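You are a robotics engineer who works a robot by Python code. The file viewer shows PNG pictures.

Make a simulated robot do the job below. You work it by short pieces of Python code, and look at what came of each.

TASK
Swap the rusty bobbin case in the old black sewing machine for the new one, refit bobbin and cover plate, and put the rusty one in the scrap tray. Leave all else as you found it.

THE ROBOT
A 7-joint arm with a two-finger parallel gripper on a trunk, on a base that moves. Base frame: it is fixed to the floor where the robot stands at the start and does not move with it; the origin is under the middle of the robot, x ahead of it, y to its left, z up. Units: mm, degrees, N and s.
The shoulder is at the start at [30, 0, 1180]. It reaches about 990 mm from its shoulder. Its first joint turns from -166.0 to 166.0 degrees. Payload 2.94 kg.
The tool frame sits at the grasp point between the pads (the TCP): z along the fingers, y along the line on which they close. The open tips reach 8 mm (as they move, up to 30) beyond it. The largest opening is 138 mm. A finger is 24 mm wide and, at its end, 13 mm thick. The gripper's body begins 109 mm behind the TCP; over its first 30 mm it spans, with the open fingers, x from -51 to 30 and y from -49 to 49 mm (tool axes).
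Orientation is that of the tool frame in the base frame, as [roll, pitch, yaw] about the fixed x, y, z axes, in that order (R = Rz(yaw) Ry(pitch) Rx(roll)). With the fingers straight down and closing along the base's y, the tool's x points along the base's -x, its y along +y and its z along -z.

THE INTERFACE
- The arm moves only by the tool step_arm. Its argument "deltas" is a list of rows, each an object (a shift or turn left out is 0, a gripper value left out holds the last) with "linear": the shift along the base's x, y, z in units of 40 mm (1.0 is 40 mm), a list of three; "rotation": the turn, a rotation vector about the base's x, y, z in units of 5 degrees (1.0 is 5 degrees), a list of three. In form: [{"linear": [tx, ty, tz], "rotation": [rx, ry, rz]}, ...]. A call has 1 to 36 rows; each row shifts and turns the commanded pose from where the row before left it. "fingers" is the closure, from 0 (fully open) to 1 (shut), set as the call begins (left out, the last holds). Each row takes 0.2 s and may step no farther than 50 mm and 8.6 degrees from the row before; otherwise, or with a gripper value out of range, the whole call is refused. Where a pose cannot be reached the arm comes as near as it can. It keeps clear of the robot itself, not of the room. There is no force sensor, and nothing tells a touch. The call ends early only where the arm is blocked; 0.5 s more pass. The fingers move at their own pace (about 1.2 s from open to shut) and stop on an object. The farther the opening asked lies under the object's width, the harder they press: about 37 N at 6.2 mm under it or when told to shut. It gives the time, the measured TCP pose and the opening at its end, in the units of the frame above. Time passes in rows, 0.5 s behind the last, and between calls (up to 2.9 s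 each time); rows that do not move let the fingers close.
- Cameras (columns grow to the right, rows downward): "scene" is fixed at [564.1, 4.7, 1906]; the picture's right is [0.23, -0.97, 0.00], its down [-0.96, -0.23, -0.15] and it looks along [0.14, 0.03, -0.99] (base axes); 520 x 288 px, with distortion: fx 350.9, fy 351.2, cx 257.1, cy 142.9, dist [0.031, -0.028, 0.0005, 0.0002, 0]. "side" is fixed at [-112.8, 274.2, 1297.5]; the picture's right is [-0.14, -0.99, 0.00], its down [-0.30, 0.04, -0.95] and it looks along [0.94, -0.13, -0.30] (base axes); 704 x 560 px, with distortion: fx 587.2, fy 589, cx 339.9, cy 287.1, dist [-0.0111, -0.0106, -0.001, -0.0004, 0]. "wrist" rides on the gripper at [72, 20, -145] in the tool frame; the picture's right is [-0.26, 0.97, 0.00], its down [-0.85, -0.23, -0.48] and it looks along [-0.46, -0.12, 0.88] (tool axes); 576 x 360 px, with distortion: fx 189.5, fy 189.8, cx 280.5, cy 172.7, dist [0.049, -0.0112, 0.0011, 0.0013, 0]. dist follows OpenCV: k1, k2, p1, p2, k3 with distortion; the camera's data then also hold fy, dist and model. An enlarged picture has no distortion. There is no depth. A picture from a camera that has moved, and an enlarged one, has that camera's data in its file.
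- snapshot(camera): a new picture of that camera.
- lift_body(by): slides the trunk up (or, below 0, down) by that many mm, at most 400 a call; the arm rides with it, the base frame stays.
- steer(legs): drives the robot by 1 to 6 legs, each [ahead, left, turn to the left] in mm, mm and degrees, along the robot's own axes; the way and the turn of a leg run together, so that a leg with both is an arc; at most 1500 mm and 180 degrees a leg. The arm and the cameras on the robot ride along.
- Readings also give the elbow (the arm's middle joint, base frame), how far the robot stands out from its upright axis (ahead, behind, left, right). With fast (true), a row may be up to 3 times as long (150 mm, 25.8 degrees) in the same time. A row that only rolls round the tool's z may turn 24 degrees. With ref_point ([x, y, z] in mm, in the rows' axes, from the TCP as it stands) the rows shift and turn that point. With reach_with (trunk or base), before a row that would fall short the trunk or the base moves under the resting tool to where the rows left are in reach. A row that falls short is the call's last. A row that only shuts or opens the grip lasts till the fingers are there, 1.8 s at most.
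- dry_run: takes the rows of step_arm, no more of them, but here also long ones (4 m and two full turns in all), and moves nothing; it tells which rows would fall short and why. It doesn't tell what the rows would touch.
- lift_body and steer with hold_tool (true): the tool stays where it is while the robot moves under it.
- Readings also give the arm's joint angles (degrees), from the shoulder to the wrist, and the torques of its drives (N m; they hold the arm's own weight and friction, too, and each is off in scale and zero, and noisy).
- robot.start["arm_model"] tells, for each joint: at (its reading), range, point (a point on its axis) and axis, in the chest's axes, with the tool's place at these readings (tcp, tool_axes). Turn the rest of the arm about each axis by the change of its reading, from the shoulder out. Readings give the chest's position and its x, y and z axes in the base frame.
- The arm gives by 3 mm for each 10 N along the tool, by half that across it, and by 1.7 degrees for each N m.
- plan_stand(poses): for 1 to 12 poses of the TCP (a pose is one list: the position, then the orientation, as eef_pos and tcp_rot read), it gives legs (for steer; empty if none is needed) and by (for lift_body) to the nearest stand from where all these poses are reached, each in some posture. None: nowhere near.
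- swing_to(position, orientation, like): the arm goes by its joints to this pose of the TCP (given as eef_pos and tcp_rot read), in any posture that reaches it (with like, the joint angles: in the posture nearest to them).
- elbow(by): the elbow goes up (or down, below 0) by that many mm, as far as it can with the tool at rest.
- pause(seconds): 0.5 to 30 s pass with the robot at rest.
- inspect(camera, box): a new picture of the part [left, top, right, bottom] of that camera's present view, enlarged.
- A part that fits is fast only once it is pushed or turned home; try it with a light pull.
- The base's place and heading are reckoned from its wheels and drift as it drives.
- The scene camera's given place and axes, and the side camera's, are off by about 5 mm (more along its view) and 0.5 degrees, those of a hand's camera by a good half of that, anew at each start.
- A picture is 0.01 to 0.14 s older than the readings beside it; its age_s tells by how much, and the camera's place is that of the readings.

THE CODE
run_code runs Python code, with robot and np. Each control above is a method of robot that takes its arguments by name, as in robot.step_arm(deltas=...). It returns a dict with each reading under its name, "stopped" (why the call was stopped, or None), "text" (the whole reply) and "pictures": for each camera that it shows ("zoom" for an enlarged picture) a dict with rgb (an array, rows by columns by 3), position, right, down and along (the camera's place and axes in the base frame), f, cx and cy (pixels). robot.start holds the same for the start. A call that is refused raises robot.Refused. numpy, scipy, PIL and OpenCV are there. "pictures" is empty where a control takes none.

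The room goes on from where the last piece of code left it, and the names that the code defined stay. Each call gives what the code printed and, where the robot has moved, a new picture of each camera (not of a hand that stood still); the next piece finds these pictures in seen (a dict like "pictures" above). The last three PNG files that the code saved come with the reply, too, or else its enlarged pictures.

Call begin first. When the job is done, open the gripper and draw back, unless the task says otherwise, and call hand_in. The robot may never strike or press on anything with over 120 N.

Request:
begin()

```text
The code runs in /workdir/runs/start0.
clock: 0.0
eef_pos: [345.7, 229.1, 1076.1]
tcp_rot: [179.9, -0.2, 179.9]
finger_gap: 137.9
joint angles: [-47.8, 9.1, -13.1, 118.0, 2.6, 53.2, 33.3]
joint torques: [-0.8, -11.18, -0.04, -6.96, -0.04, -0.04, 0.04]
elbow: [97.5, 61.7, 1529.5]
trunk travel left (down, up): [-400.0, 54.0]
robot x, y, heading: [-0.7, -1.0, -0.0]
stands out: [399.0, 283.0, 321.0, 283.0]
chest position: [-0.4, 1.0, 1179.8]
chest axes: [[1.0, 0.0, 0.0], [0.0, 1.0, 0.0], [0.0, 0.0, 1.0]]
at 0 s; pictures: scene, wrist, side
```

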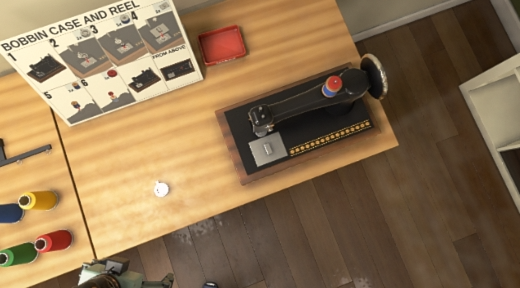

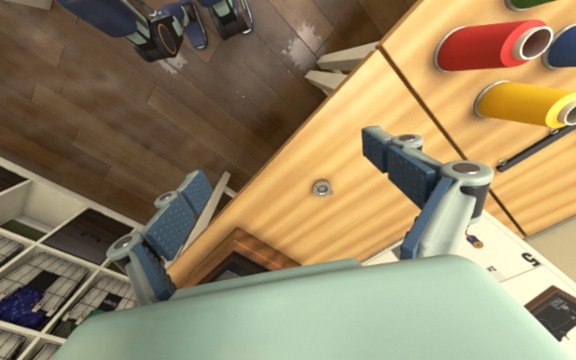

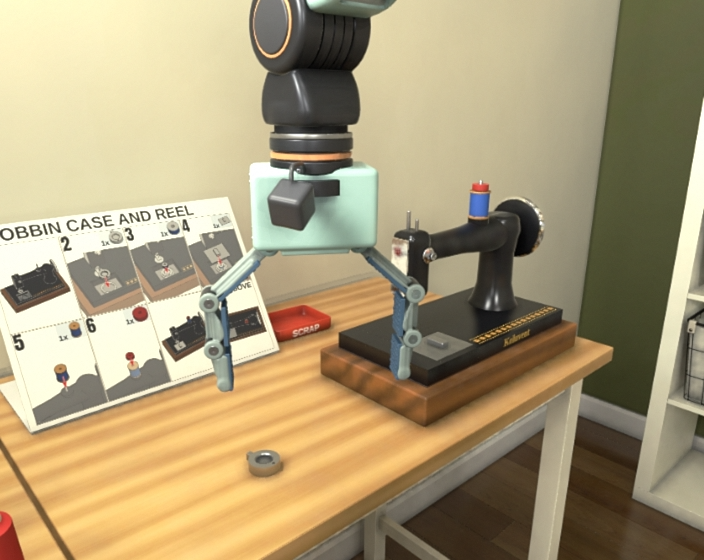

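```python
print(robot.start.keys())
for k,v in robot.start.items():
    if k not in('pictures','text'): print(k,v)
for c,p in robot.start['pictures'].items():
    print(c,{k:v for k,v in p.items() if k!='rgb'})
from PIL import Image
def save(r,name,key='zoom'):
    Image.fromarray(r['pictures'][key]['rgb']).save(name)
r=robot.inspect(camera='side',box=[0,190,290,440]); save(r,'a.png')
print({k:v for k,v in r['pictures']['zoom'].items() if k!='rgb'}, r['pictures']['zoom']['rgb'].shape)
r=robot.inspect(camera='scene',box=[0,0,210,130]); save(r,'b.png')
r=robot.inspect(camera='scene',box=[220,90,320,190]); save(r,'c.png')
```

```text
dict_keys(['stopped', 'text', 'clock', 'eef_pos', 'tcp_rot', 'finger_gap', 'joint angles', 'joint torques', 'elbow', 'trunk travel left (down, up)', 'robot x, y, heading', 'stands out', 'chest position', 'chest axes', 'pictures', 'arm_model'])
stopped None
clock 0.0
eef_pos [345.7, 229.1, 1076.1]
tcp_rot [179.9, -0.2, 179.9]
finger_gap 137.9
joint angles [-47.8, 9.1, -13.1, 118.0, 2.6, 53.2, 33.3]
joint torques [-0.8, -11.18, -0.04, -6.96, -0.04, -0.04, 0.04]
elbow [97.5, 61.7, 1529.5]
trunk travel left (down, up) [-400.0, 54.0]
robot x, y, heading [-0.7, -1.0, -0.0]
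stands out [399.0, 283.0, 321.0, 283.0]
chest position [-0.4, 1.0, 1179.8]
chest axes [[1.0, 0.0, 0.0], [0.0, 1.0, 0.0], [0.0, 0.0, 1.0]]
arm_model {'at': [-47.77, 9.1, -13.05, 117.97, 2.57, 53.19, 33.34], 'range': [[-164.0, 164.0], [-84.0, 118.0], [-147.0, 147.0], [2.0, 147.0], [-164.0, 164.0], [-115.0, 115.0], [-172.0, 172.0]], 'point': [[30.0, 0.0, -140.0], [30.0, 0.0, 0.0], [41.5, 12.7, 106.6], [96.1, 61.3, 350.2], [187.3, 123.1, 310.4], [346.4, 227.9, 167.8], [346.4, 227.9, 97.8]], 'axis': [[0.0, 0.0, -1.0], [-0.7404, 0.6721, 0.0], [0.1063, 0.1171, 0.9874], [-0.5715, 0.8199, -0.0357], [0.6688, 0.4401, -0.5992], [-0.5496, 0.8354, 0.0001], [-0.0001, 0.0001, -1.0]], 'slides': [False, False, False, False, False, False, False], 'tcp': [346.4, 227.9, -104.2], 'tool_axes': [[-1.0, -0.0001, 0.0001], [-0.0001, 1.0, 0.0001], [-0.0001, 0.0001, -1.0]]}
scene {'position': array([ 564.1,    4.7, 1906. ]), 'right': array([ 0.2306, -0.973 ,  0.    ]), 'down': array([-0.9623, -0.2281, -0.1482]), 'along': array([ 0.1442,  0.0342, -0.989 ]), 'f': 350.9, 'cx': 257.1, 'cy': 142.9, 'fy': 351.2, 'dist': array([ 0.031 , -0.028 ,  0.0005,  0.0002,  0.    ]), 'model': 'radial', 'age_s': 0.044}
wrist {'position': array([ 274.8,  247.2, 1219.6]), 'right': array([2.612e-01, 9.653e-01, 6.000e-04]), 'down': array([ 0.8479, -0.2298,  0.4778]), 'along': array([ 0.4614, -0.1243, -0.8785]), 'f': 189.5, 'cx': 280.5, 'cy': 172.7, 'fy': 189.8, 'dist': array([ 0.049 , -0.0112,  0.0011,  0.0013,  0.    ]), 'model': 'radial', 'age_s': 0.029}
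side {'position': array([-112.8,  274.2, 1297.5]), 'right': array([-0.1405, -0.9901,  0.    ]), 'down': array([-0.3014,  0.0428, -0.9525]), 'along': array([ 0.9431, -0.1338, -0.3045]), 'f': 587.2, 'cx': 339.9, 'cy': 287.1, 'fy': 589.0, 'dist': array([-0.0111, -0.0106, -0.001 , -0.0004,  0.    ]), 'model': 'radial', 'age_s': 0.017}
{'position': array([-112.8,  274.2, 1297.5]), 'right': array([-0.1405, -0.9901,  0.    ]), 'down': array([-0.3014,  0.0428, -0.9525]), 'along': array([ 0.9431, -0.1338, -0.3045]), 'f': 1319.1, 'cx': 792.1, 'cy': 217.8, 'age_s': 0.017} (563, 704, 3)
at 0 s; pictures: a.png, b.png, c.png
```

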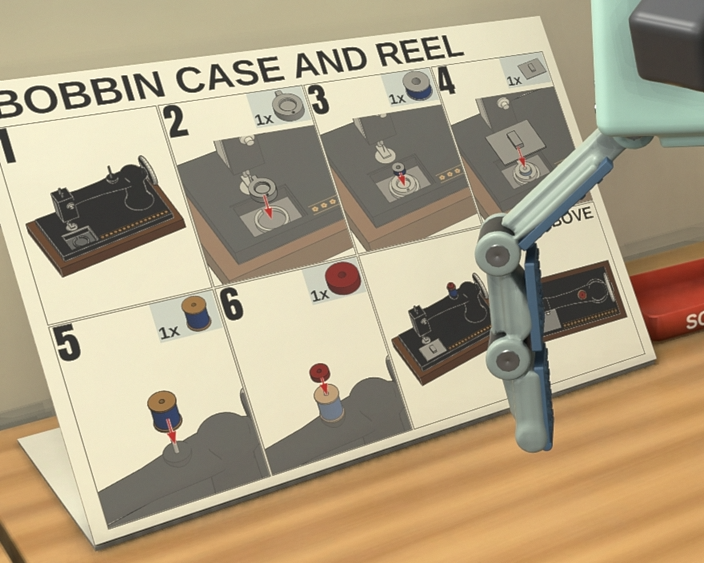

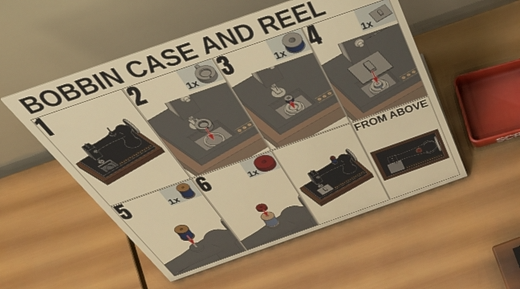

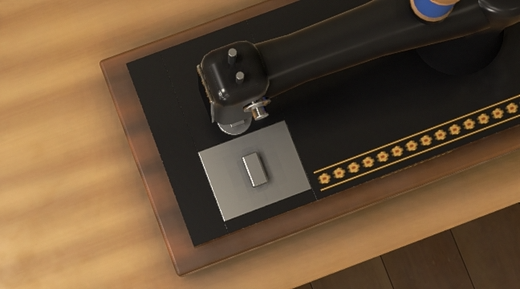

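```python
r=robot.inspect(camera='side',box=[60,215,180,315]); save(r,'a.png')
r=robot.inspect(camera='side',box=[225,430,305,494]); save(r,'b.png')
r=robot.inspect(camera='side',box=[380,290,500,385]); save(r,'c.png')
```

```text
at 0 s; pictures: a.png, b.png, c.png
```

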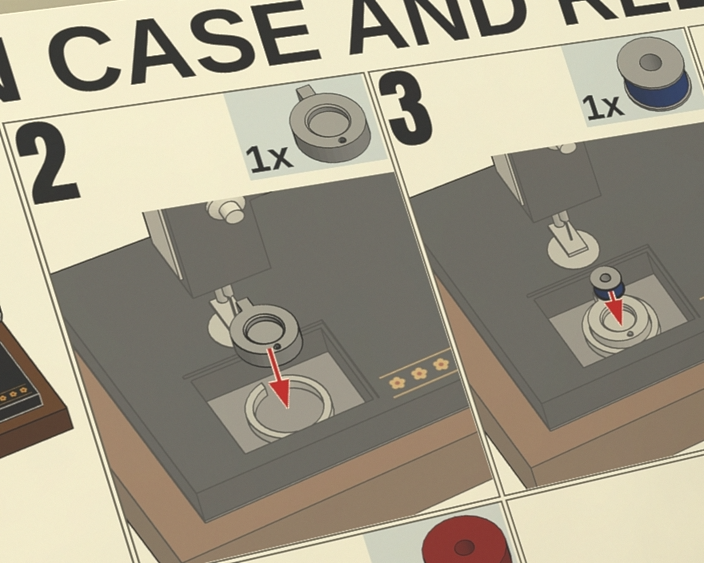

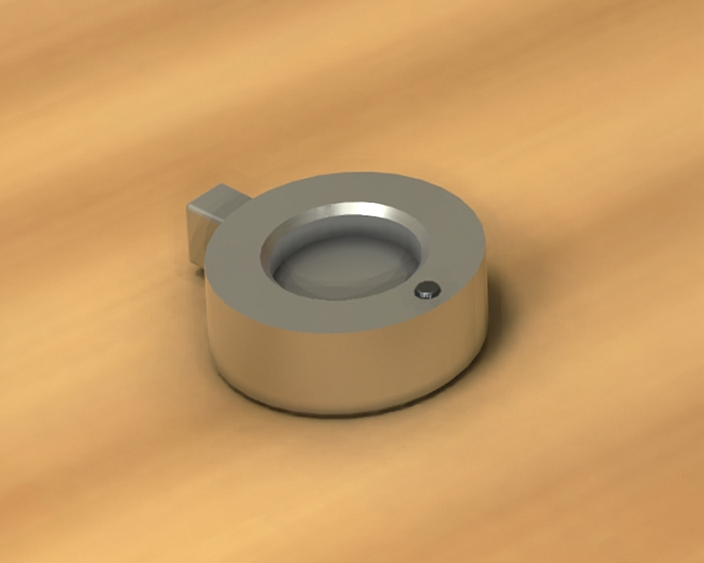

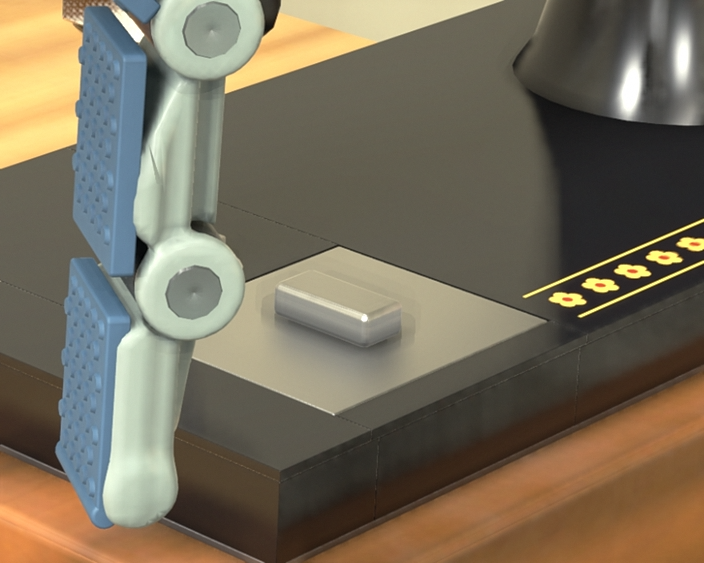

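```python
r=robot.inspect(camera='scene',box=[130,171,194,207]); save(r,'a.png')
r=robot.inspect(camera='wrist',box=[285,165,357,210]); save(r,'b.png')
r=robot.inspect(camera='scene',box=[230,115,316,170]); save(r,'c.png')
```

```text
at 0 s; pictures: a.png, b.png, c.png
```

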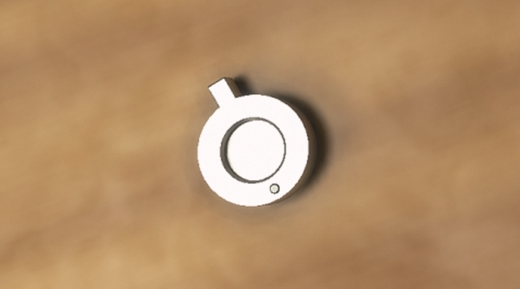

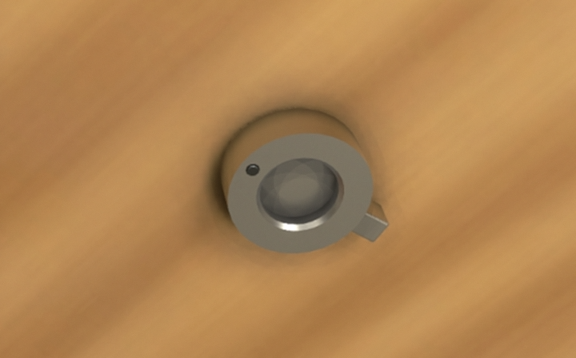

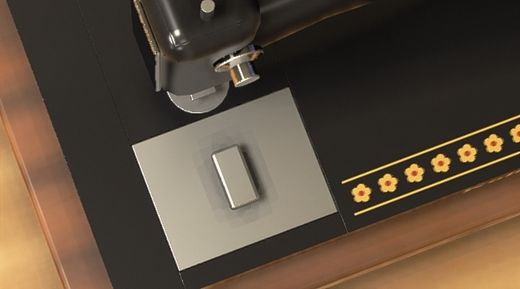

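```python
import cv2, json
from scipy.spatial.transform import Rotation as Rot
np.set_printoptions(precision=2,suppress=True,linewidth=150)
Z={}
def zoom(cam,box,name=None):
    r=robot.inspect(camera=cam,box=[int(b) for b in box]); p=r['pictures']['zoom']
    if name:
        Image.fromarray(p['rgb']).save(name+'.png'); Z[name]=p
    return p
def ray(p,u,v):
    fy=p.get('fy',p['f'])
    if 'dist' in p:
        K=np.array([[p['f'],0,p['cx']],[0,fy,p['cy']],[0,0,1]])
        x,y=cv2.undistortPoints(np.array([[[u,v]]],float),K,np.array(p['dist']))[0,0]
    else:
        x,y=(u-p['cx'])/p['f'],(v-p['cy'])/fy
    d=x*np.array(p['right'])+y*np.array(p['down'])+np.array(p['along'])
    return np.array(p['position'],float),d/np.linalg.norm(d)
def onz(p,u,v,z):
    o,d=ray(p,u,v); return o+d*(z-o[2])/d[2]
def tri(*obs):
    A=np.zeros((3,3));b=np.zeros(3);rs=[ray(*o) for o in obs]
    for o,d in rs:
        M=np.eye(3)-np.outer(d,d);A+=M;b+=M@o
    X=np.linalg.solve(A,b)
    return X,np.array([np.linalg.norm(np.cross(X-o,d)) for o,d in rs])
def proj(p,X):
    X=np.array(X,float)-p['position']; c=np.array([X@p['right'],X@p['down'],X@p['along']])
    fy=p.get('fy',p['f'])
    if 'dist' in p:
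        K=np.array([[p['f'],0,p['cx']],[0,fy,p['cy']],[0,0,1]])
        return cv2.projectPoints(c.reshape(1,1,3),np.zeros(3),np.zeros(3),K,np.array(p['dist']))[0][0,0]
    return np.array([p['f']*c[0]/c[2]+p['cx'],fy*c[1]/c[2]+p['cy']])
s1=zoom('side',[225,430,305,494]); c1=zoom('scene',[130,171,194,207]); w1=zoom('wrist',[285,165,357,210])
print('case pin',tri((s1,427,289),(c1,274,188),(w1,252,169)))
print('case centre',tri((s1,346,250),(c1,253,150),(w1,301,193)))
s2=zoom('side',[380,290,500,385]); c2=zoom('scene',[230,115,316,170])
for a,b in [((339,245),(289,87)),((548,321),(337,211)),((336,414),(180,270))]:
    print('plate corner',tri((s2,*a),(c2,*b)))
print('knob',tri((s2,338,294),(c2,234,177)))
S=robot.start['pictures']
print('table corner',tri((S['side'],613,349),(S['scene'],398,145)))
print('base corner',tri((S['side'],428,398),(S['scene'],243,184)))
print('head bar',tri((S['side'],409,212),(S['scene'],264,110)))
```

```text
case pin (array([505.34, 266.48, 878.52]), array([1.46, 1.36, 2.75]))
case centre (array([516.68, 277.63, 878.15]), array([1.21, 1.34, 2.48]))
plate corner (array([751.13, -11.87, 935.11]), array([1.01, 1.01]))
plate corner (array([692.15, -51.27, 934.78]), array([1.12, 1.12]))
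plate corner (array([642.51,  22.28, 935.22]), array([1.07, 1.07]))
knob (array([695.9 ,   5.81, 944.32]), array([1.08, 1.08]))
table corner (array([ 809.44, -372.21,  855.55]), array([1.07, 1.07]))
base corner (array([586.57,  51.63, 906.01]), array([0.66, 0.66]))
head bar (array([ 755.27,   38.68, 1132.02]), array([5.26, 5.26]))
at 0 s; pictures: 013_zoom.png, 014_zoom.png, 015_zoom.png
```

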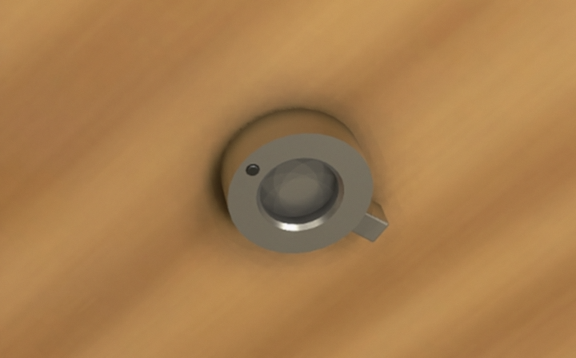

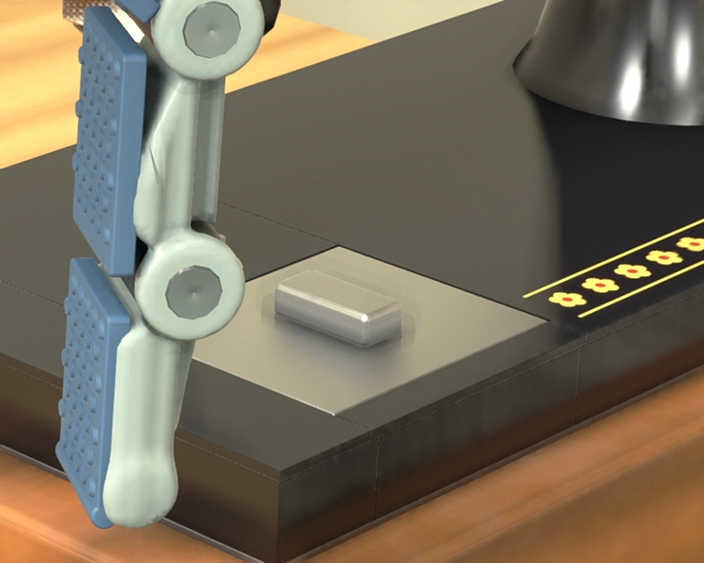

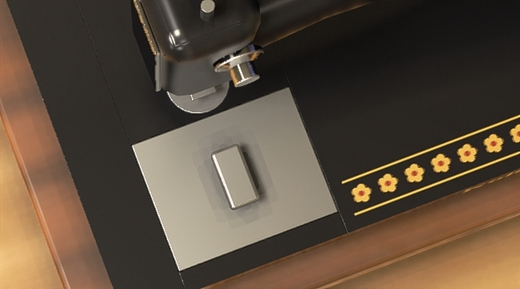

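```python
state={'pos':np.array(robot.start['eef_pos']),'R':Rot.from_euler('xyz',robot.start['tcp_rot'],degrees=True),'r':robot.start}
def upd(r):
    state['r']=r; state['pos']=np.array(r['eef_pos']); state['R']=Rot.from_euler('xyz',r['tcp_rot'],degrees=True)
def show(r):
    print('t',r['clock'],'pos',r['eef_pos'],'rot',r['tcp_rot'],'gap',r['finger_gap'],'stopped',r['stopped'],'\n  q',r['joint angles'],'tq',r['joint torques'],'elbow',r['elbow'], 'chest',r['chest position'])
def Rdown(yaw,tilt=0):
    # yaw: heading of the tool's -x; tilt>0: fingers lean so that tips point ahead (body back)
    return Rot.from_euler('z',yaw,degrees=True)*Rot.from_euler('y',-tilt,degrees=True)*Rot.from_matrix(np.diag([-1.,1,-1]))
def rows_to(p,R=None,step=30,rstep=6,p0=None,R0=None):
    p0=state['pos'] if p0 is None else p0; R0=state['R'] if R0 is None else R0
    R=R0 if R is None else R
    d=np.array(p,float)-p0; rv=np.degrees((R*R0.inv()).as_rotvec())
    n=int(max(1,np.ceil(np.linalg.norm(d)/step),np.ceil(np.linalg.norm(rv)/rstep)))
    return [{'linear':list(d/n/40),'rotation':list(rv/n/5)} for _ in range(n)]
def move(p,R=None,step=30,rstep=6,fingers=None,quiet=False,**kw):
    rows=rows_to(p,R,step,rstep)
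    assert len(rows)<=36,len(rows)
    if fingers is not None: kw['fingers']=fingers
    r=robot.step_arm(deltas=rows,**kw); upd(r)
    if not quiet: show(r)
    return r
r=move([345,229,1250])
print(r['text'])
zoom('side',[360,190,520,380],'a');zoom('scene',[230,90,316,170],'b');
```

```text
t 2.9 pos [346.0, 228.9, 1251.5] rot [179.9, -0.1, 179.9] gap 137.9 stopped None 
  q [-7.1, 0.7, 29.1, 97.5, -0.4, 81.8, 36.3] tq [-1.14, -8.39, 0.55, -7.77, -0.12, -0.08, 0.09] elbow [61.9, 20.5, 1539.0] chest [-0.4, 1.0, 1179.7]
clock: 2.9
eef_pos: [346.0, 228.9, 1251.5]
tcp_rot: [179.9, -0.1, 179.9]
finger_gap: 137.9
joint angles: [-7.1, 0.7, 29.1, 97.5, -0.4, 81.8, 36.3]
joint torques: [-1.14, -8.39, 0.55, -7.77, -0.12, -0.08, 0.09]
elbow: [61.9, 20.5, 1539.0]
joints allow a turn about the tool's z of: [130.0, -200.0]
trunk travel left (down, up): [-400.0, 54.0]
robot x, y, heading: [-0.7, -1.0, -0.0]
stands out: [397.0, 283.0, 322.0, 283.0]
chest position: [-0.4, 1.0, 1179.7]
chest axes: [[1.0, 0.0, 0.0], [0.0, 1.0, 0.0], [0.0, 0.0, 1.0]]
at 3 s; pictures: scene, wrist, side, a.png, b.png
```

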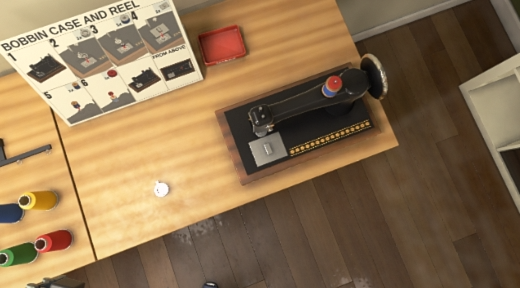

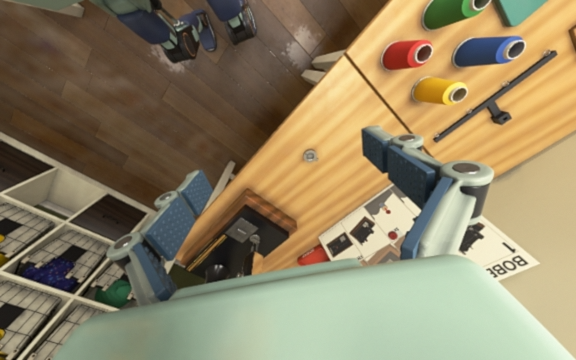

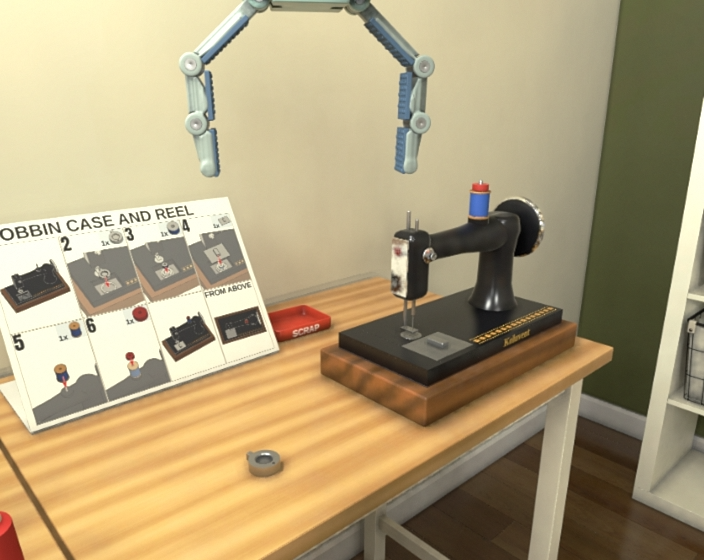

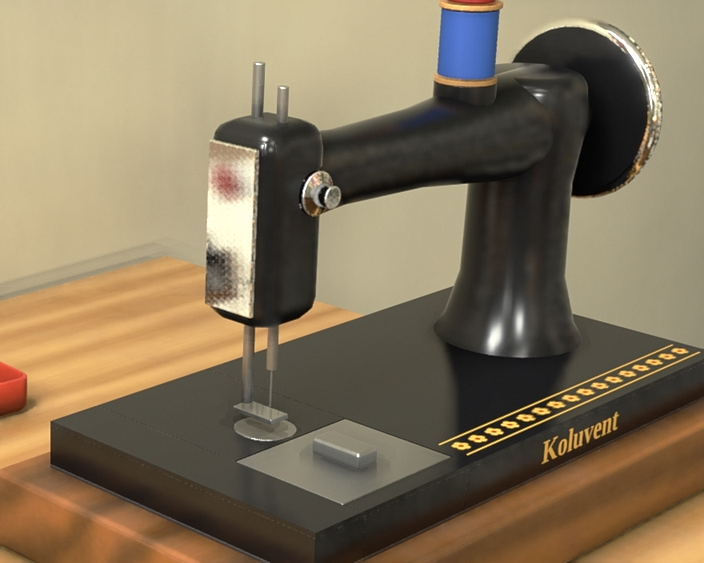

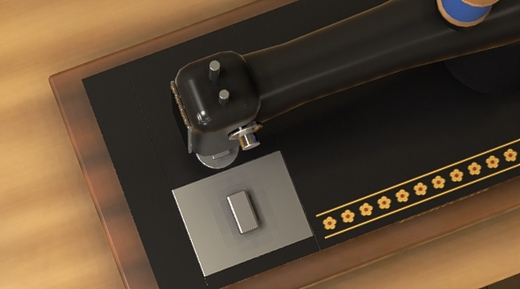

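```python
a,b=Z['a'],Z['b']
ang=33.9
B=np.array([np.cos(np.radians(ang)),np.sin(np.radians(ang)),0]);L=np.array([-B[1],B[0],0]);U=np.array([0,0,1.])
O=np.array([696.8,5.2,0])
def m(X): X=np.array(X)-O; return np.array([X@B,X@L,X[2]])
for n,pa,pb in [('bar back',(259,63),(214,65)),('bar front',(283,87),(224,95)),('tension end',(333,196),(250,147)),('plate c',(237,460),(172,190)),('plate c',(343,504),(205,276)),('plate c',(451,456),(314,237)),('plate c',(343,419),(280,151)),('faceplate top front',(259,150),(188,125)),('faceplate top back',(210,141),(172,82)),('bed corner',(51,421),(82,77))]:
    X,e=tri((a,*pa),(b,*pb)); print(n,X,m(X),e)
print(robot.start['arm_model'])
zoom('side',[165,0,460,200],'c');
```

```text
bar back [ 756.     43.4  1133.66] [  70.45   -1.31 1133.66] [0.66 0.66]
bar front [ 741.19   33.77 1123.69] [  52.78   -1.04 1123.69] [1.14 1.14]
tension end [ 722.59   10.47 1070.21] [  24.35  -10.02 1070.21] [0.98 0.98]
plate c [701.06  62.02 936.04] [ 35.23  44.79 936.04] [0.69 0.69]
plate c [642.47  22.42 935.23] [-35.49  44.6  935.23] [1.27 1.27]
plate c [691.28 -51.64 935.52] [-36.28 -44.09 935.52] [1.92 1.92]
plate c [750.82 -11.39 934.72] [ 35.58 -43.9  934.72] [1.8 1.8]
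faceplate top front [ 722.2    51.66 1095.92] [  47.     24.4  1095.92] [0.25 0.25]
faceplate top back [ 748.2    69.71 1095.04] [  78.65   24.88 1095.04] [0.94 0.94]
bed corner [771.83 150.77 934.64] [143.47  78.98 934.64] [0.35 0.35]
{'at': [-47.77, 9.1, -13.05, 117.97, 2.57, 53.19, 33.34], 'range': [[-164.0, 164.0], [-84.0, 118.0], [-147.0, 147.0], [2.0, 147.0], [-164.0, 164.0], [-115.0, 115.0], [-172.0, 172.0]], 'point': [[30.0, 0.0, -140.0], [30.0, 0.0, 0.0], [41.5, 12.7, 106.6], [96.1, 61.3, 350.2], [187.3, 123.1, 310.4], [346.4, 227.9, 167.8], [346.4, 227.9, 97.8]], 'axis': [[0.0, 0.0, -1.0], [-0.7404, 0.6721, 0.0], [0.1063, 0.1171, 0.9874], [-0.5715, 0.8199, -0.0357], [0.6688, 0.4401, -0.5992], [-0.5496, 0.8354, 0.0001], [-0.0001, 0.0001, -1.0]], 'slides': [False, False, False, False, False, False, False], 'tcp': [346.4, 227.9, -104.2], 'tool_axes': [[-1.0, -0.0001, 0.0001], [-0.0001, 1.0, 0.0001], [-0.0001, 0.0001, -1.0]]}
at 3 s; pictures: c.png
```

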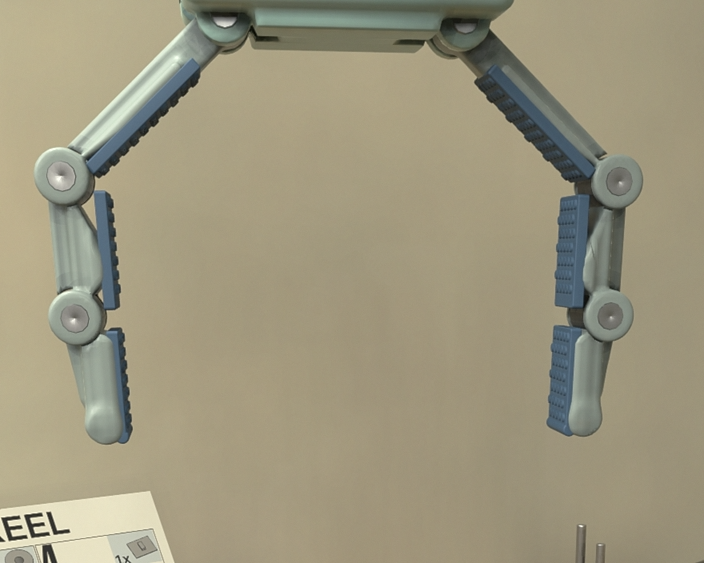

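```python
cmd={'p':np.array([345.,229,1250])+0,'R':Rot.from_euler('xyz',robot.start['tcp_rot'],degrees=True)}
log=[]
def go(p=None,R=None,step=30,rstep=6,fingers=None,quiet=False,hold=0,**kw):
    p=cmd['p'] if p is None else np.array(p,float); R=cmd['R'] if R is None else R
    rows=rows_to(p,R,step,rstep,cmd['p'],cmd['R'])+[{'linear':[0,0,0]}]*hold
    assert len(rows)<=36,len(rows)
    if fingers is not None: kw['fingers']=float(fingers)
    r=robot.step_arm(deltas=rows,**kw); upd(r)
    cmd['p']=p.copy(); cmd['R']=R
    e=state['pos']-p; er=np.degrees((state['R']*R.inv()).as_rotvec())
    log.append((p.copy(),R,r))
    if not quiet: print('t',r['clock'],'pos',r['eef_pos'],'err',e,'rerr',er,'gap',r['finger_gap'],'stop',r['stopped'],'tq',r['joint torques'])
    if r['stopped']: print(r['text'])
    return r
r=go([380,200,1130],Rdown(80,0),fingers=0.85)
zoom('side',[250,60,490,330],'a'); zoom('wrist',[220,110,360,230],'b')
```

```text
t 6.1 pos [381.6, 199.5, 1129.7] err [ 1.6 -0.5 -0.3] rerr [0.33 0.15 0.4 ] gap 20.5 stop None tq [-0.75, -10.28, 1.08, -7.3, -0.01, -0.03, 0.09]
at 6 s; pictures: scene, wrist, side, a.png, b.png
```

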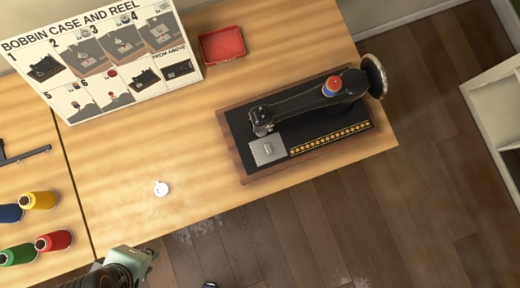

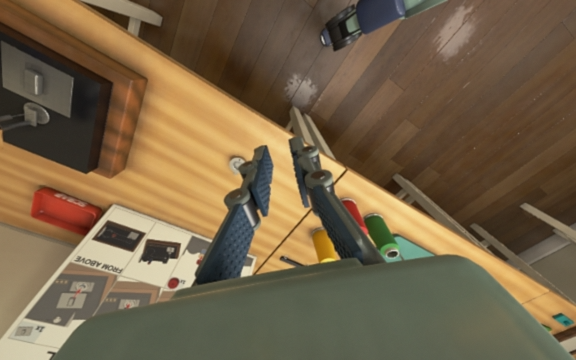

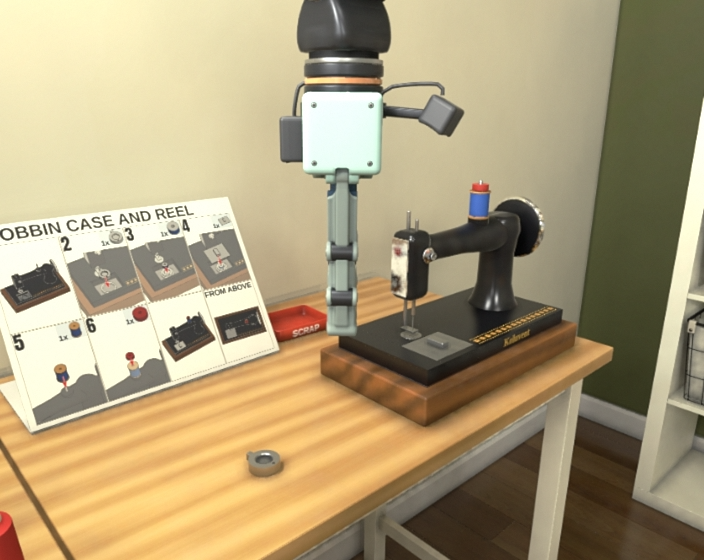

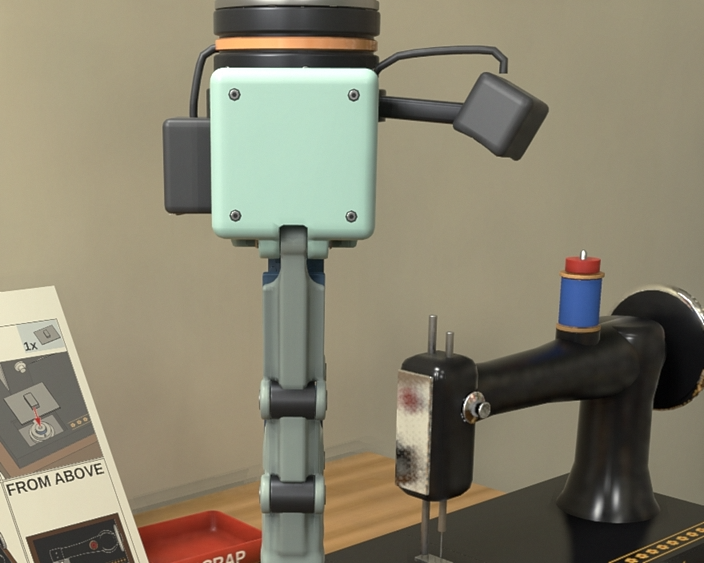

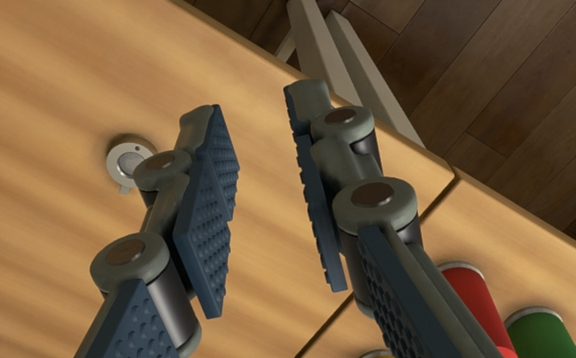

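```python
from PIL import ImageDraw
def T(v,meas=True):
    return (state['pos']+state['R'].apply(v)) if meas else cmd['p']+cmd['R'].apply(v)
def toolplane(p,u,v,ax,val):
    o,d=ray(p,u,v); Ri=state['R'].inv(); o=Ri.apply(o-state['pos']); d=Ri.apply(d)
    return o+d*(val-o[ax])/d[ax]
a=Z['a']
for n,uv,y in [('box low',(164,210),-20),('box top',(164,122),-20),('body low -x',(212,236),49),('body low +x',(374,236),49),('body top',(210,70),49),('cam low',(514,160),20),('cam out',(549,108),20)]:
    print(n,toolplane(a,*uv,1,y),toolplane(a,*uv,1,-y))
p=zoom('side',[305,280,380,345],'a')
r=go(R=Rdown(-8,0),rstep=8)
p=zoom('side',[295,260,395,345],'b');zoom('wrist',[250,130,320,190],'c')
```

```text
box low [ -57.86  -20.   -116.42] [ -52.8    20.   -120.23]
box top [ -56.96  -20.   -151.8 ] [ -51.97   20.   -152.9 ]
body low -x [ -31.82   49.   -113.83] [ -40.45  -49.   -102.49]
body low +x [  27.15   49.   -114.32] [  31.32  -49.   -103.09]
body top [ -31.74   49.   -171.32] [ -40.35  -49.   -172.45]
cam low [  80.55   20.   -139.87] [  86.6   -20.   -137.68]
cam out [  92.44   20.   -158.8 ] [  99.47  -20.   -158.19]
t 8.7 pos [381.2, 199.6, 1129.1] err [ 1.2 -0.4 -0.9] rerr [-0.03 -0.2   0.1 ] gap 20.5 stop None tq [-1.16, -10.78, 0.63, -7.56, 0.01, 0.01, 0.02]
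at 9 s; pictures: scene, wrist, side, a.png, b.png, c.png
```

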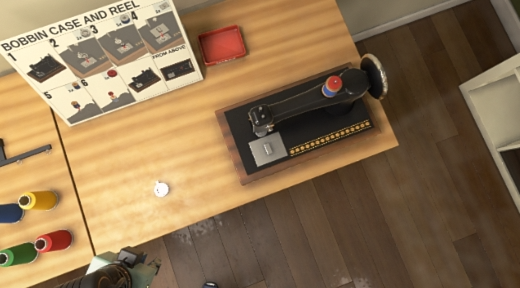

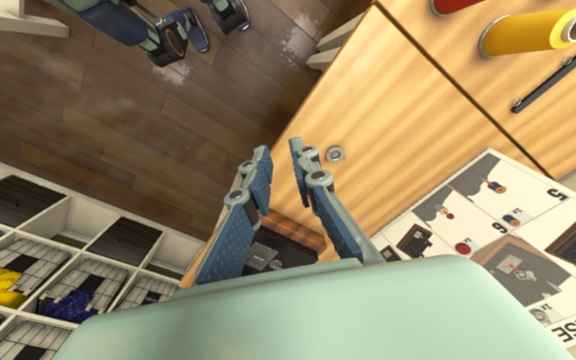

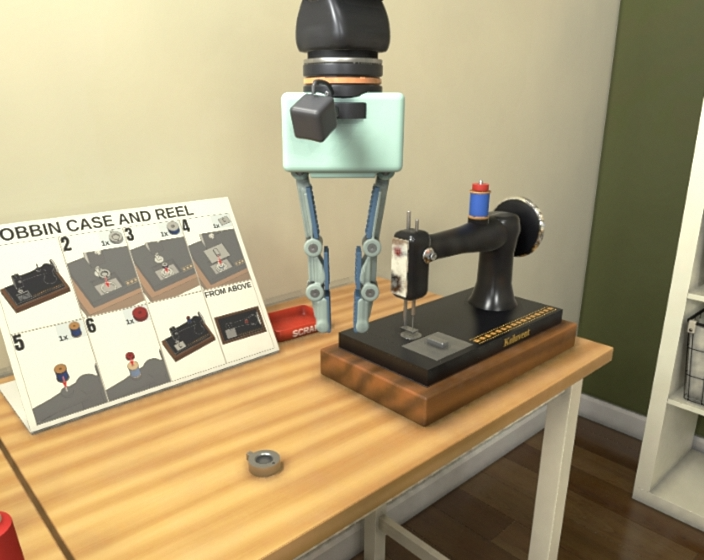

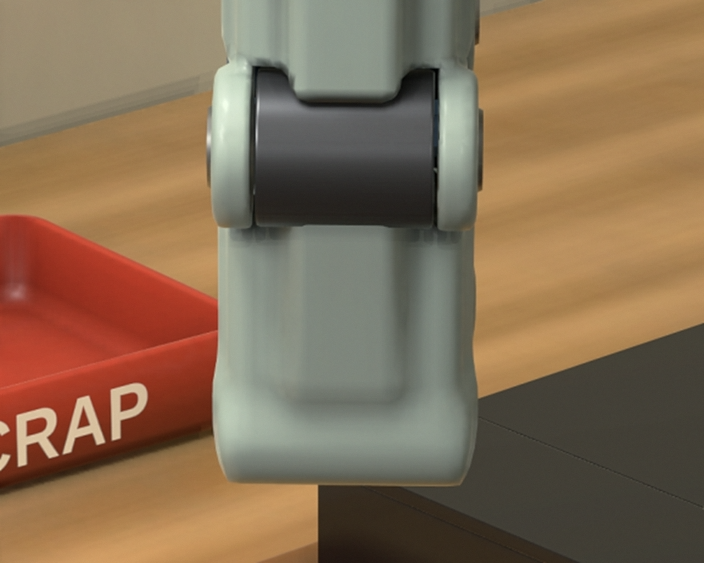

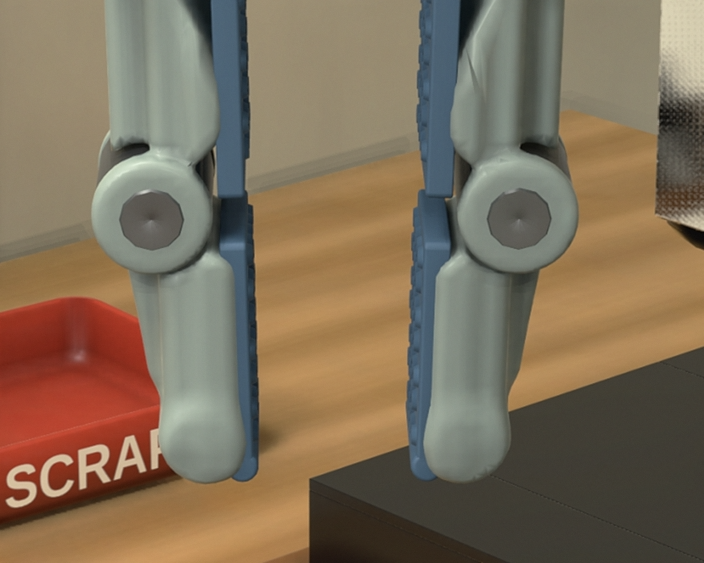

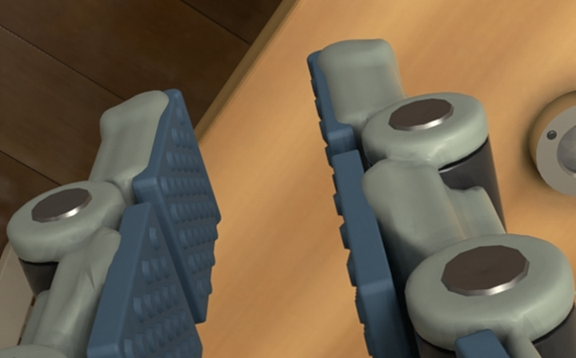

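```python
b=Z['b'];c=Z['c']
for n,uv,x in [('L tip',(250,480),11),('R tip',(420,478),11),('L hub',(151,218),12.5),('R hub',(518,218),12.5),('L out',(160,440),11),('R out',(511,440),11)]:
    print(n,toolplane(b,*uv,0,x))
for n,uv,x in [('hub A',(61,205),12.5),('hub B',(421,114),12.5),('tipA',(176,89),11),('tipB',(309,54),11),('tipA far',(221,222),-11)]:
    print(n,toolplane(c,*uv,0,x))
def M(b,l,z): return O+b*B+l*L+z*U
Rw=Rdown(ang,16)
rows=rows_to(M(-100,20,1100),Rw,30,6,cmd['p'],cmd['R'])
print(robot.dry_run(deltas=rows)['text'])
rows+=rows_to(M(0,0,950),Rw,30,6,M(-100,20,1100),Rw)
print(robot.dry_run(deltas=rows)['text'])
```

```text
L tip [11.   13.65 30.33]
R tip [11.   -9.28 30.07]
L hub [12.5  26.45 -7.44]
R hub [ 12.5  -21.83  -7.39]
L out [11.   25.71 24.52]
R out [ 11.   -21.47  24.58]
hub A [ 12.5  -28.18   1.81]
hub B [12.5  23.81  2.22]
tipA [ 11.   -14.43  43.16]
tipB [11.    9.27 43.41]
tipA far [-11.   -12.37  33.16]
every row is in reach
every row is in reach
at 9 s; pictures: scene, wrist, side
```

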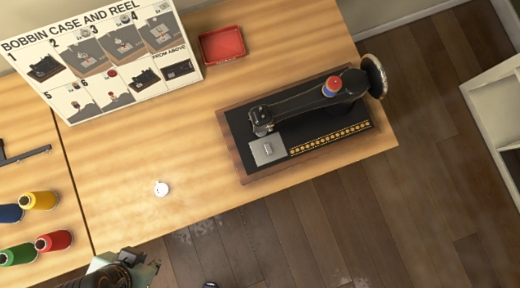

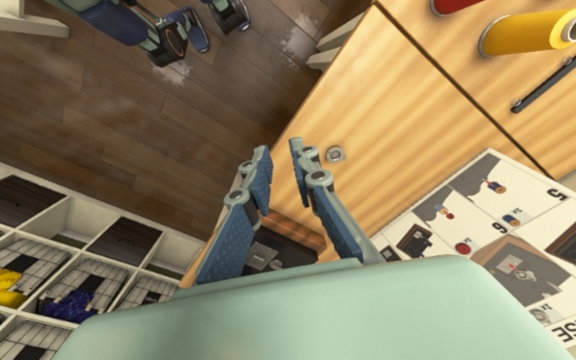

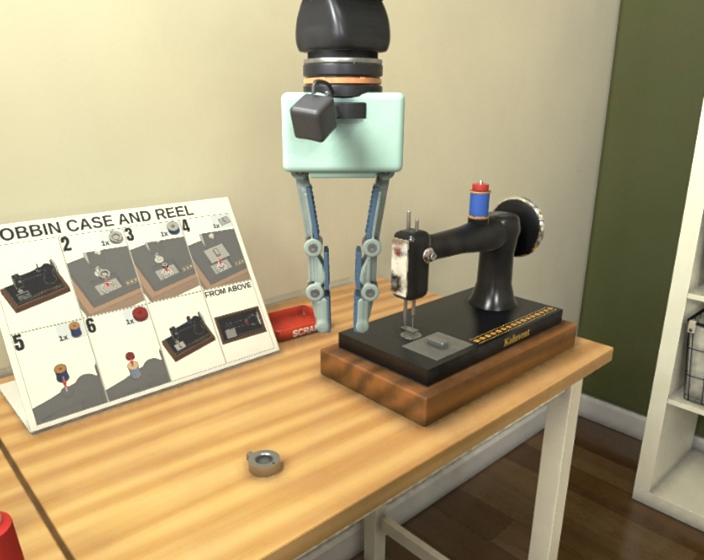

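```python
obs=[]  # (cam, pic, reading pos, reading R, cmd p, cmd R, name, u, v)
def pose_now(): return dict(pos=state['pos'].copy(),R=state['R'],cp=cmd['p'].copy(),cR=cmd['R'])
def zoomat(cam,X,half,name=None):
    r=robot.snapshot(camera=cam); p=r['pictures'][cam]
    u,v=proj(p,X); H,W=p['rgb'].shape[:2]
    hw=half; hh=half*H/W
    u=min(max(u,hw),W-hw); v=min(max(v,hh),H-hh)
    z=zoom(cam,[round(u-hw),round(v-hh),round(u+hw),round(v+hh)],name); z['cam']=cam; z['pose']=pose_now()
    return z
def add(p,cam=None,**pts):
    for k,uv in pts.items(): obs.append((cam or p['cam'],p,k,uv))
for p in (Z['b'],Z['c']): p['pose']=pose_now()
add(Z['b'],'side',hubP=(151,218),hubM=(518,218))
add(Z['c'],'wrist',hubM=(61,205),hubP=(421,114))
r=go(M(-100,20,1100),Rw)
zoomat('wrist',M(0,0,935),70,'a');zoomat('side',T([12,0,0]),58,'b');zoomat('scene',T([12,0,0]),43,'c')
```

```text
t 11.3 pos [602.2, -33.9, 1101.5] err [-0.44  0.07  1.5 ] rerr [-0.08 -0.05 -0.13] gap 20.5 stop None tq [-0.61, -17.15, 1.58, -7.75, 0.16, -0.45, 0.07]
at 11 s; pictures: scene, wrist, side, a.png, b.png, c.png
```

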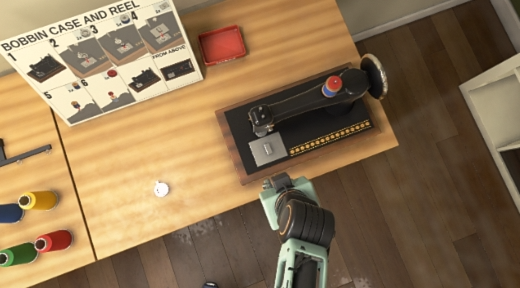

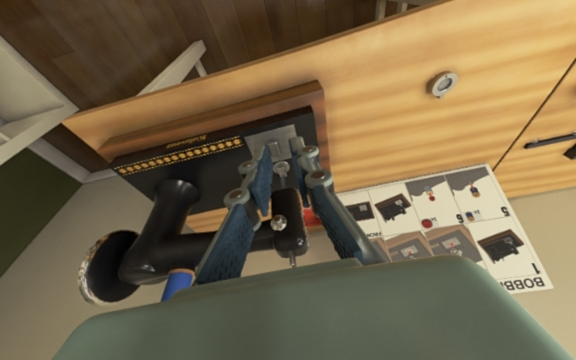

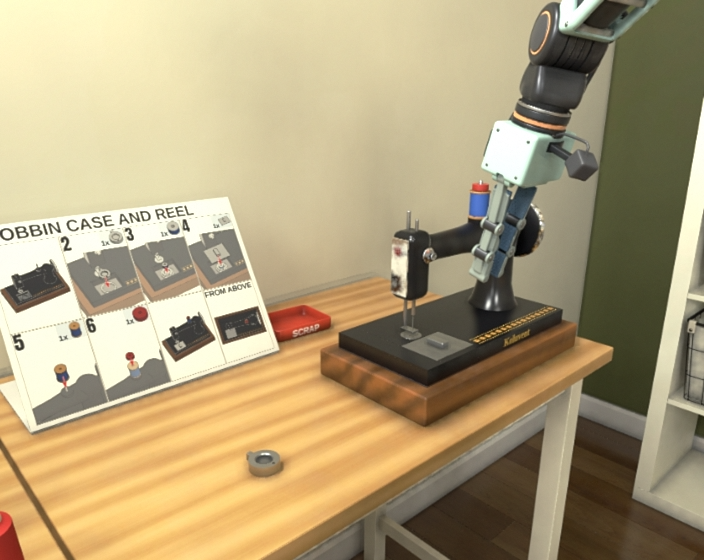

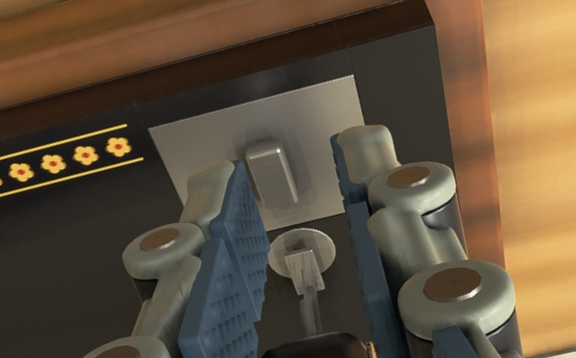

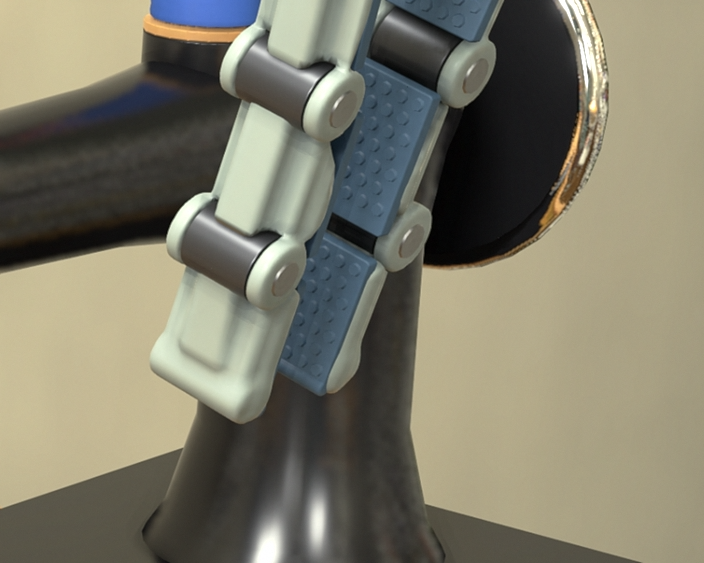

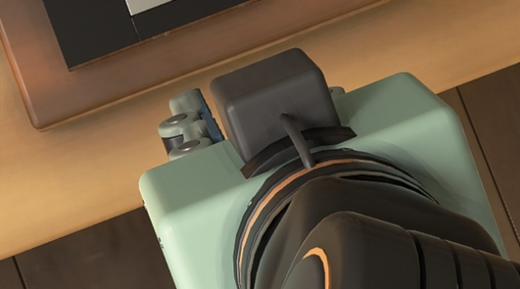

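```python
add(Z['a'],FL=(354,75),FR=(148,128),f1=(119,147),f2=(85,155),f3=(52,163),hubM=(159,239),hubP=(407,176),hub2P=(452,284))
add(Z['b'],hubP=(284,280),hubM=(410,241),hub2P=(342,109),hub2M=(477,75))
add(Z['c'],hubPb=(173,119))
add(s2,'side',BR=(339,245),FR=(548,321),FL=(336,414),f1=(567,299),f2=(600,285),f3=(631,272))
add(c2,'scene',BR=(289,87),FR=(337,211),FL=(180,270),BL=(132,145),f1=(361,192),f2=(388,182),f3=(414,173))
w1['pose']=dict(pos=np.array(robot.start['eef_pos']),R=Rot.from_euler('xyz',robot.start['tcp_rot'],degrees=True));w1['pose']['cp']=w1['pose']['pos'];w1['pose']['cR']=w1['pose']['R']
add(s1,'side',pin=(427,287));add(c1,'scene',pin=(274,188));add(w1,'wrist',pin=(252,170))
zoomat('wrist',[505,266,878],48,'d')
r=go(M(-40,110,1010),Rdown(ang-20,8))
zoomat('wrist',M(0,0,935),100,'a');zoomat('side',T([12,0,-10]),58,'b')
```

```text
t 12.8 pos [602.8, 73.4, 1009.5] err [ 0.55 -0.79 -0.5 ] rerr [-0.19 -0.05  0.17] gap 20.5 stop None tq [-0.5, -19.06, 1.79, -6.82, 0.11, -0.35, 0.0]
at 13 s; pictures: scene, wrist, side, d.png, a.png, b.png
```

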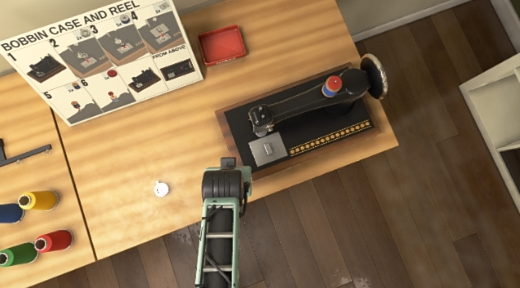

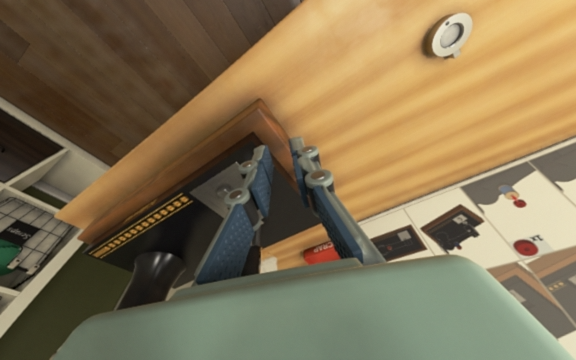

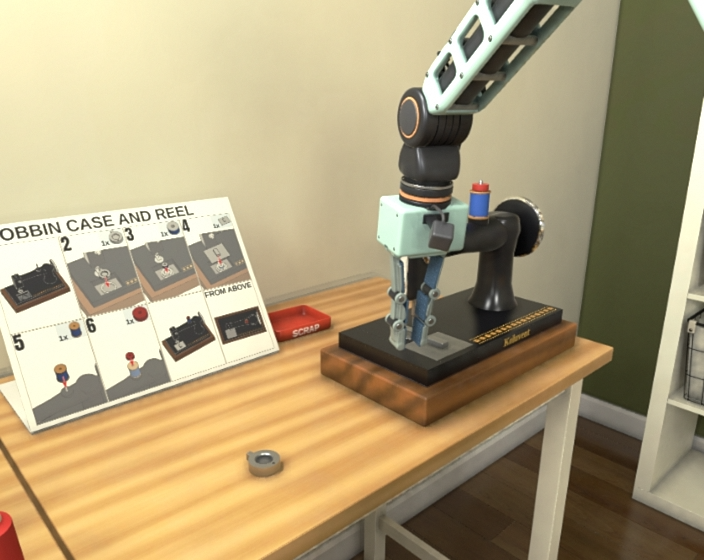

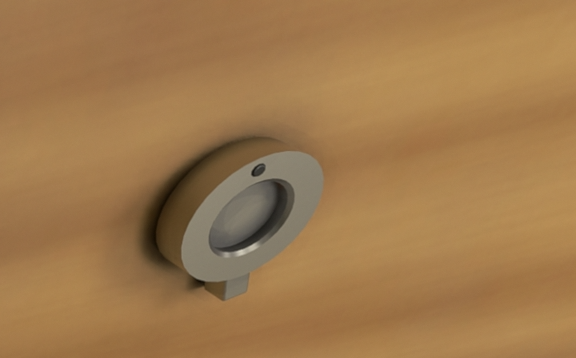

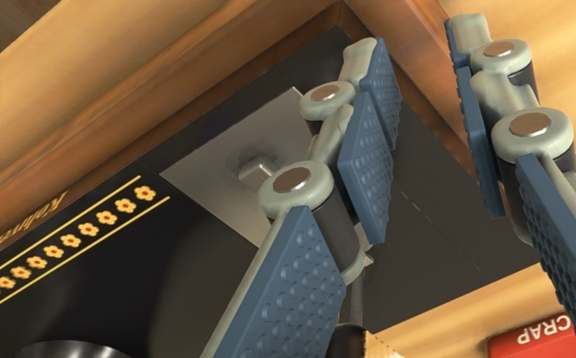

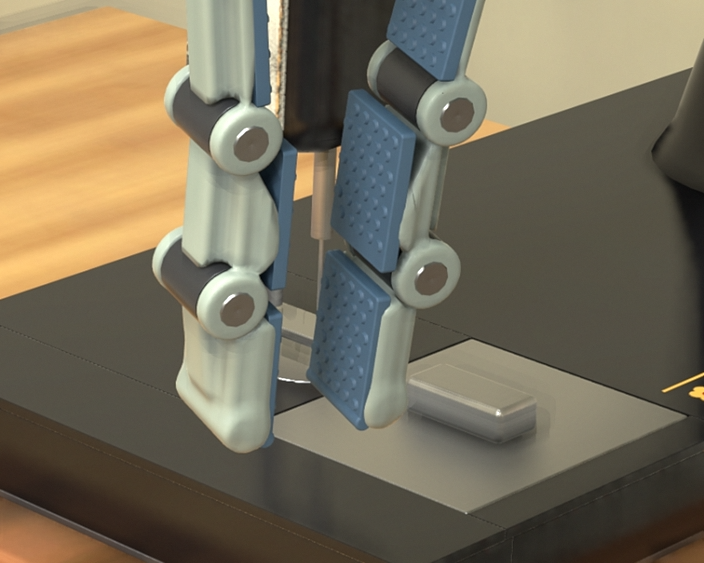

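```python
add(Z['d'],pin=(258,170))
add(Z['a'],FL=(293,87),FR=(160,173),f1=(144,193),f2=(125,206),f3=(106,218),hubM=(325,92),hubP=(498,49),hub2P=(529,124),hub2M=(291,180))
add(Z['b'],hubP=(237,310),hubM=(431,278),hub2P=(252,144),hub2M=(457,115),BR=(470,339),FR=(688,416),FL=(467,514))
zoomat('wrist',[505,266,878],48,'d')
r=go(M(-70,40,1030),Rdown(ang,8),quiet=True)
r=go(M(-30,-65,1010),Rdown(ang+10,20))
zoomat('wrist',M(0,0,935),100,'a');zoomat('side',T([12,0,-10]),58,'b')
```

```text
t 15.2 pos [709.0, -66.7, 1010.6] err [ 0.85 -1.22  0.6 ] rerr [-0.2 -0.2 -0. ] gap 20.5 stop None tq [-0.34, -22.41, 3.33, -7.39, 0.52, -0.42, 0.09]
at 15 s; pictures: scene, wrist, side, d.png, a.png, b.png
```

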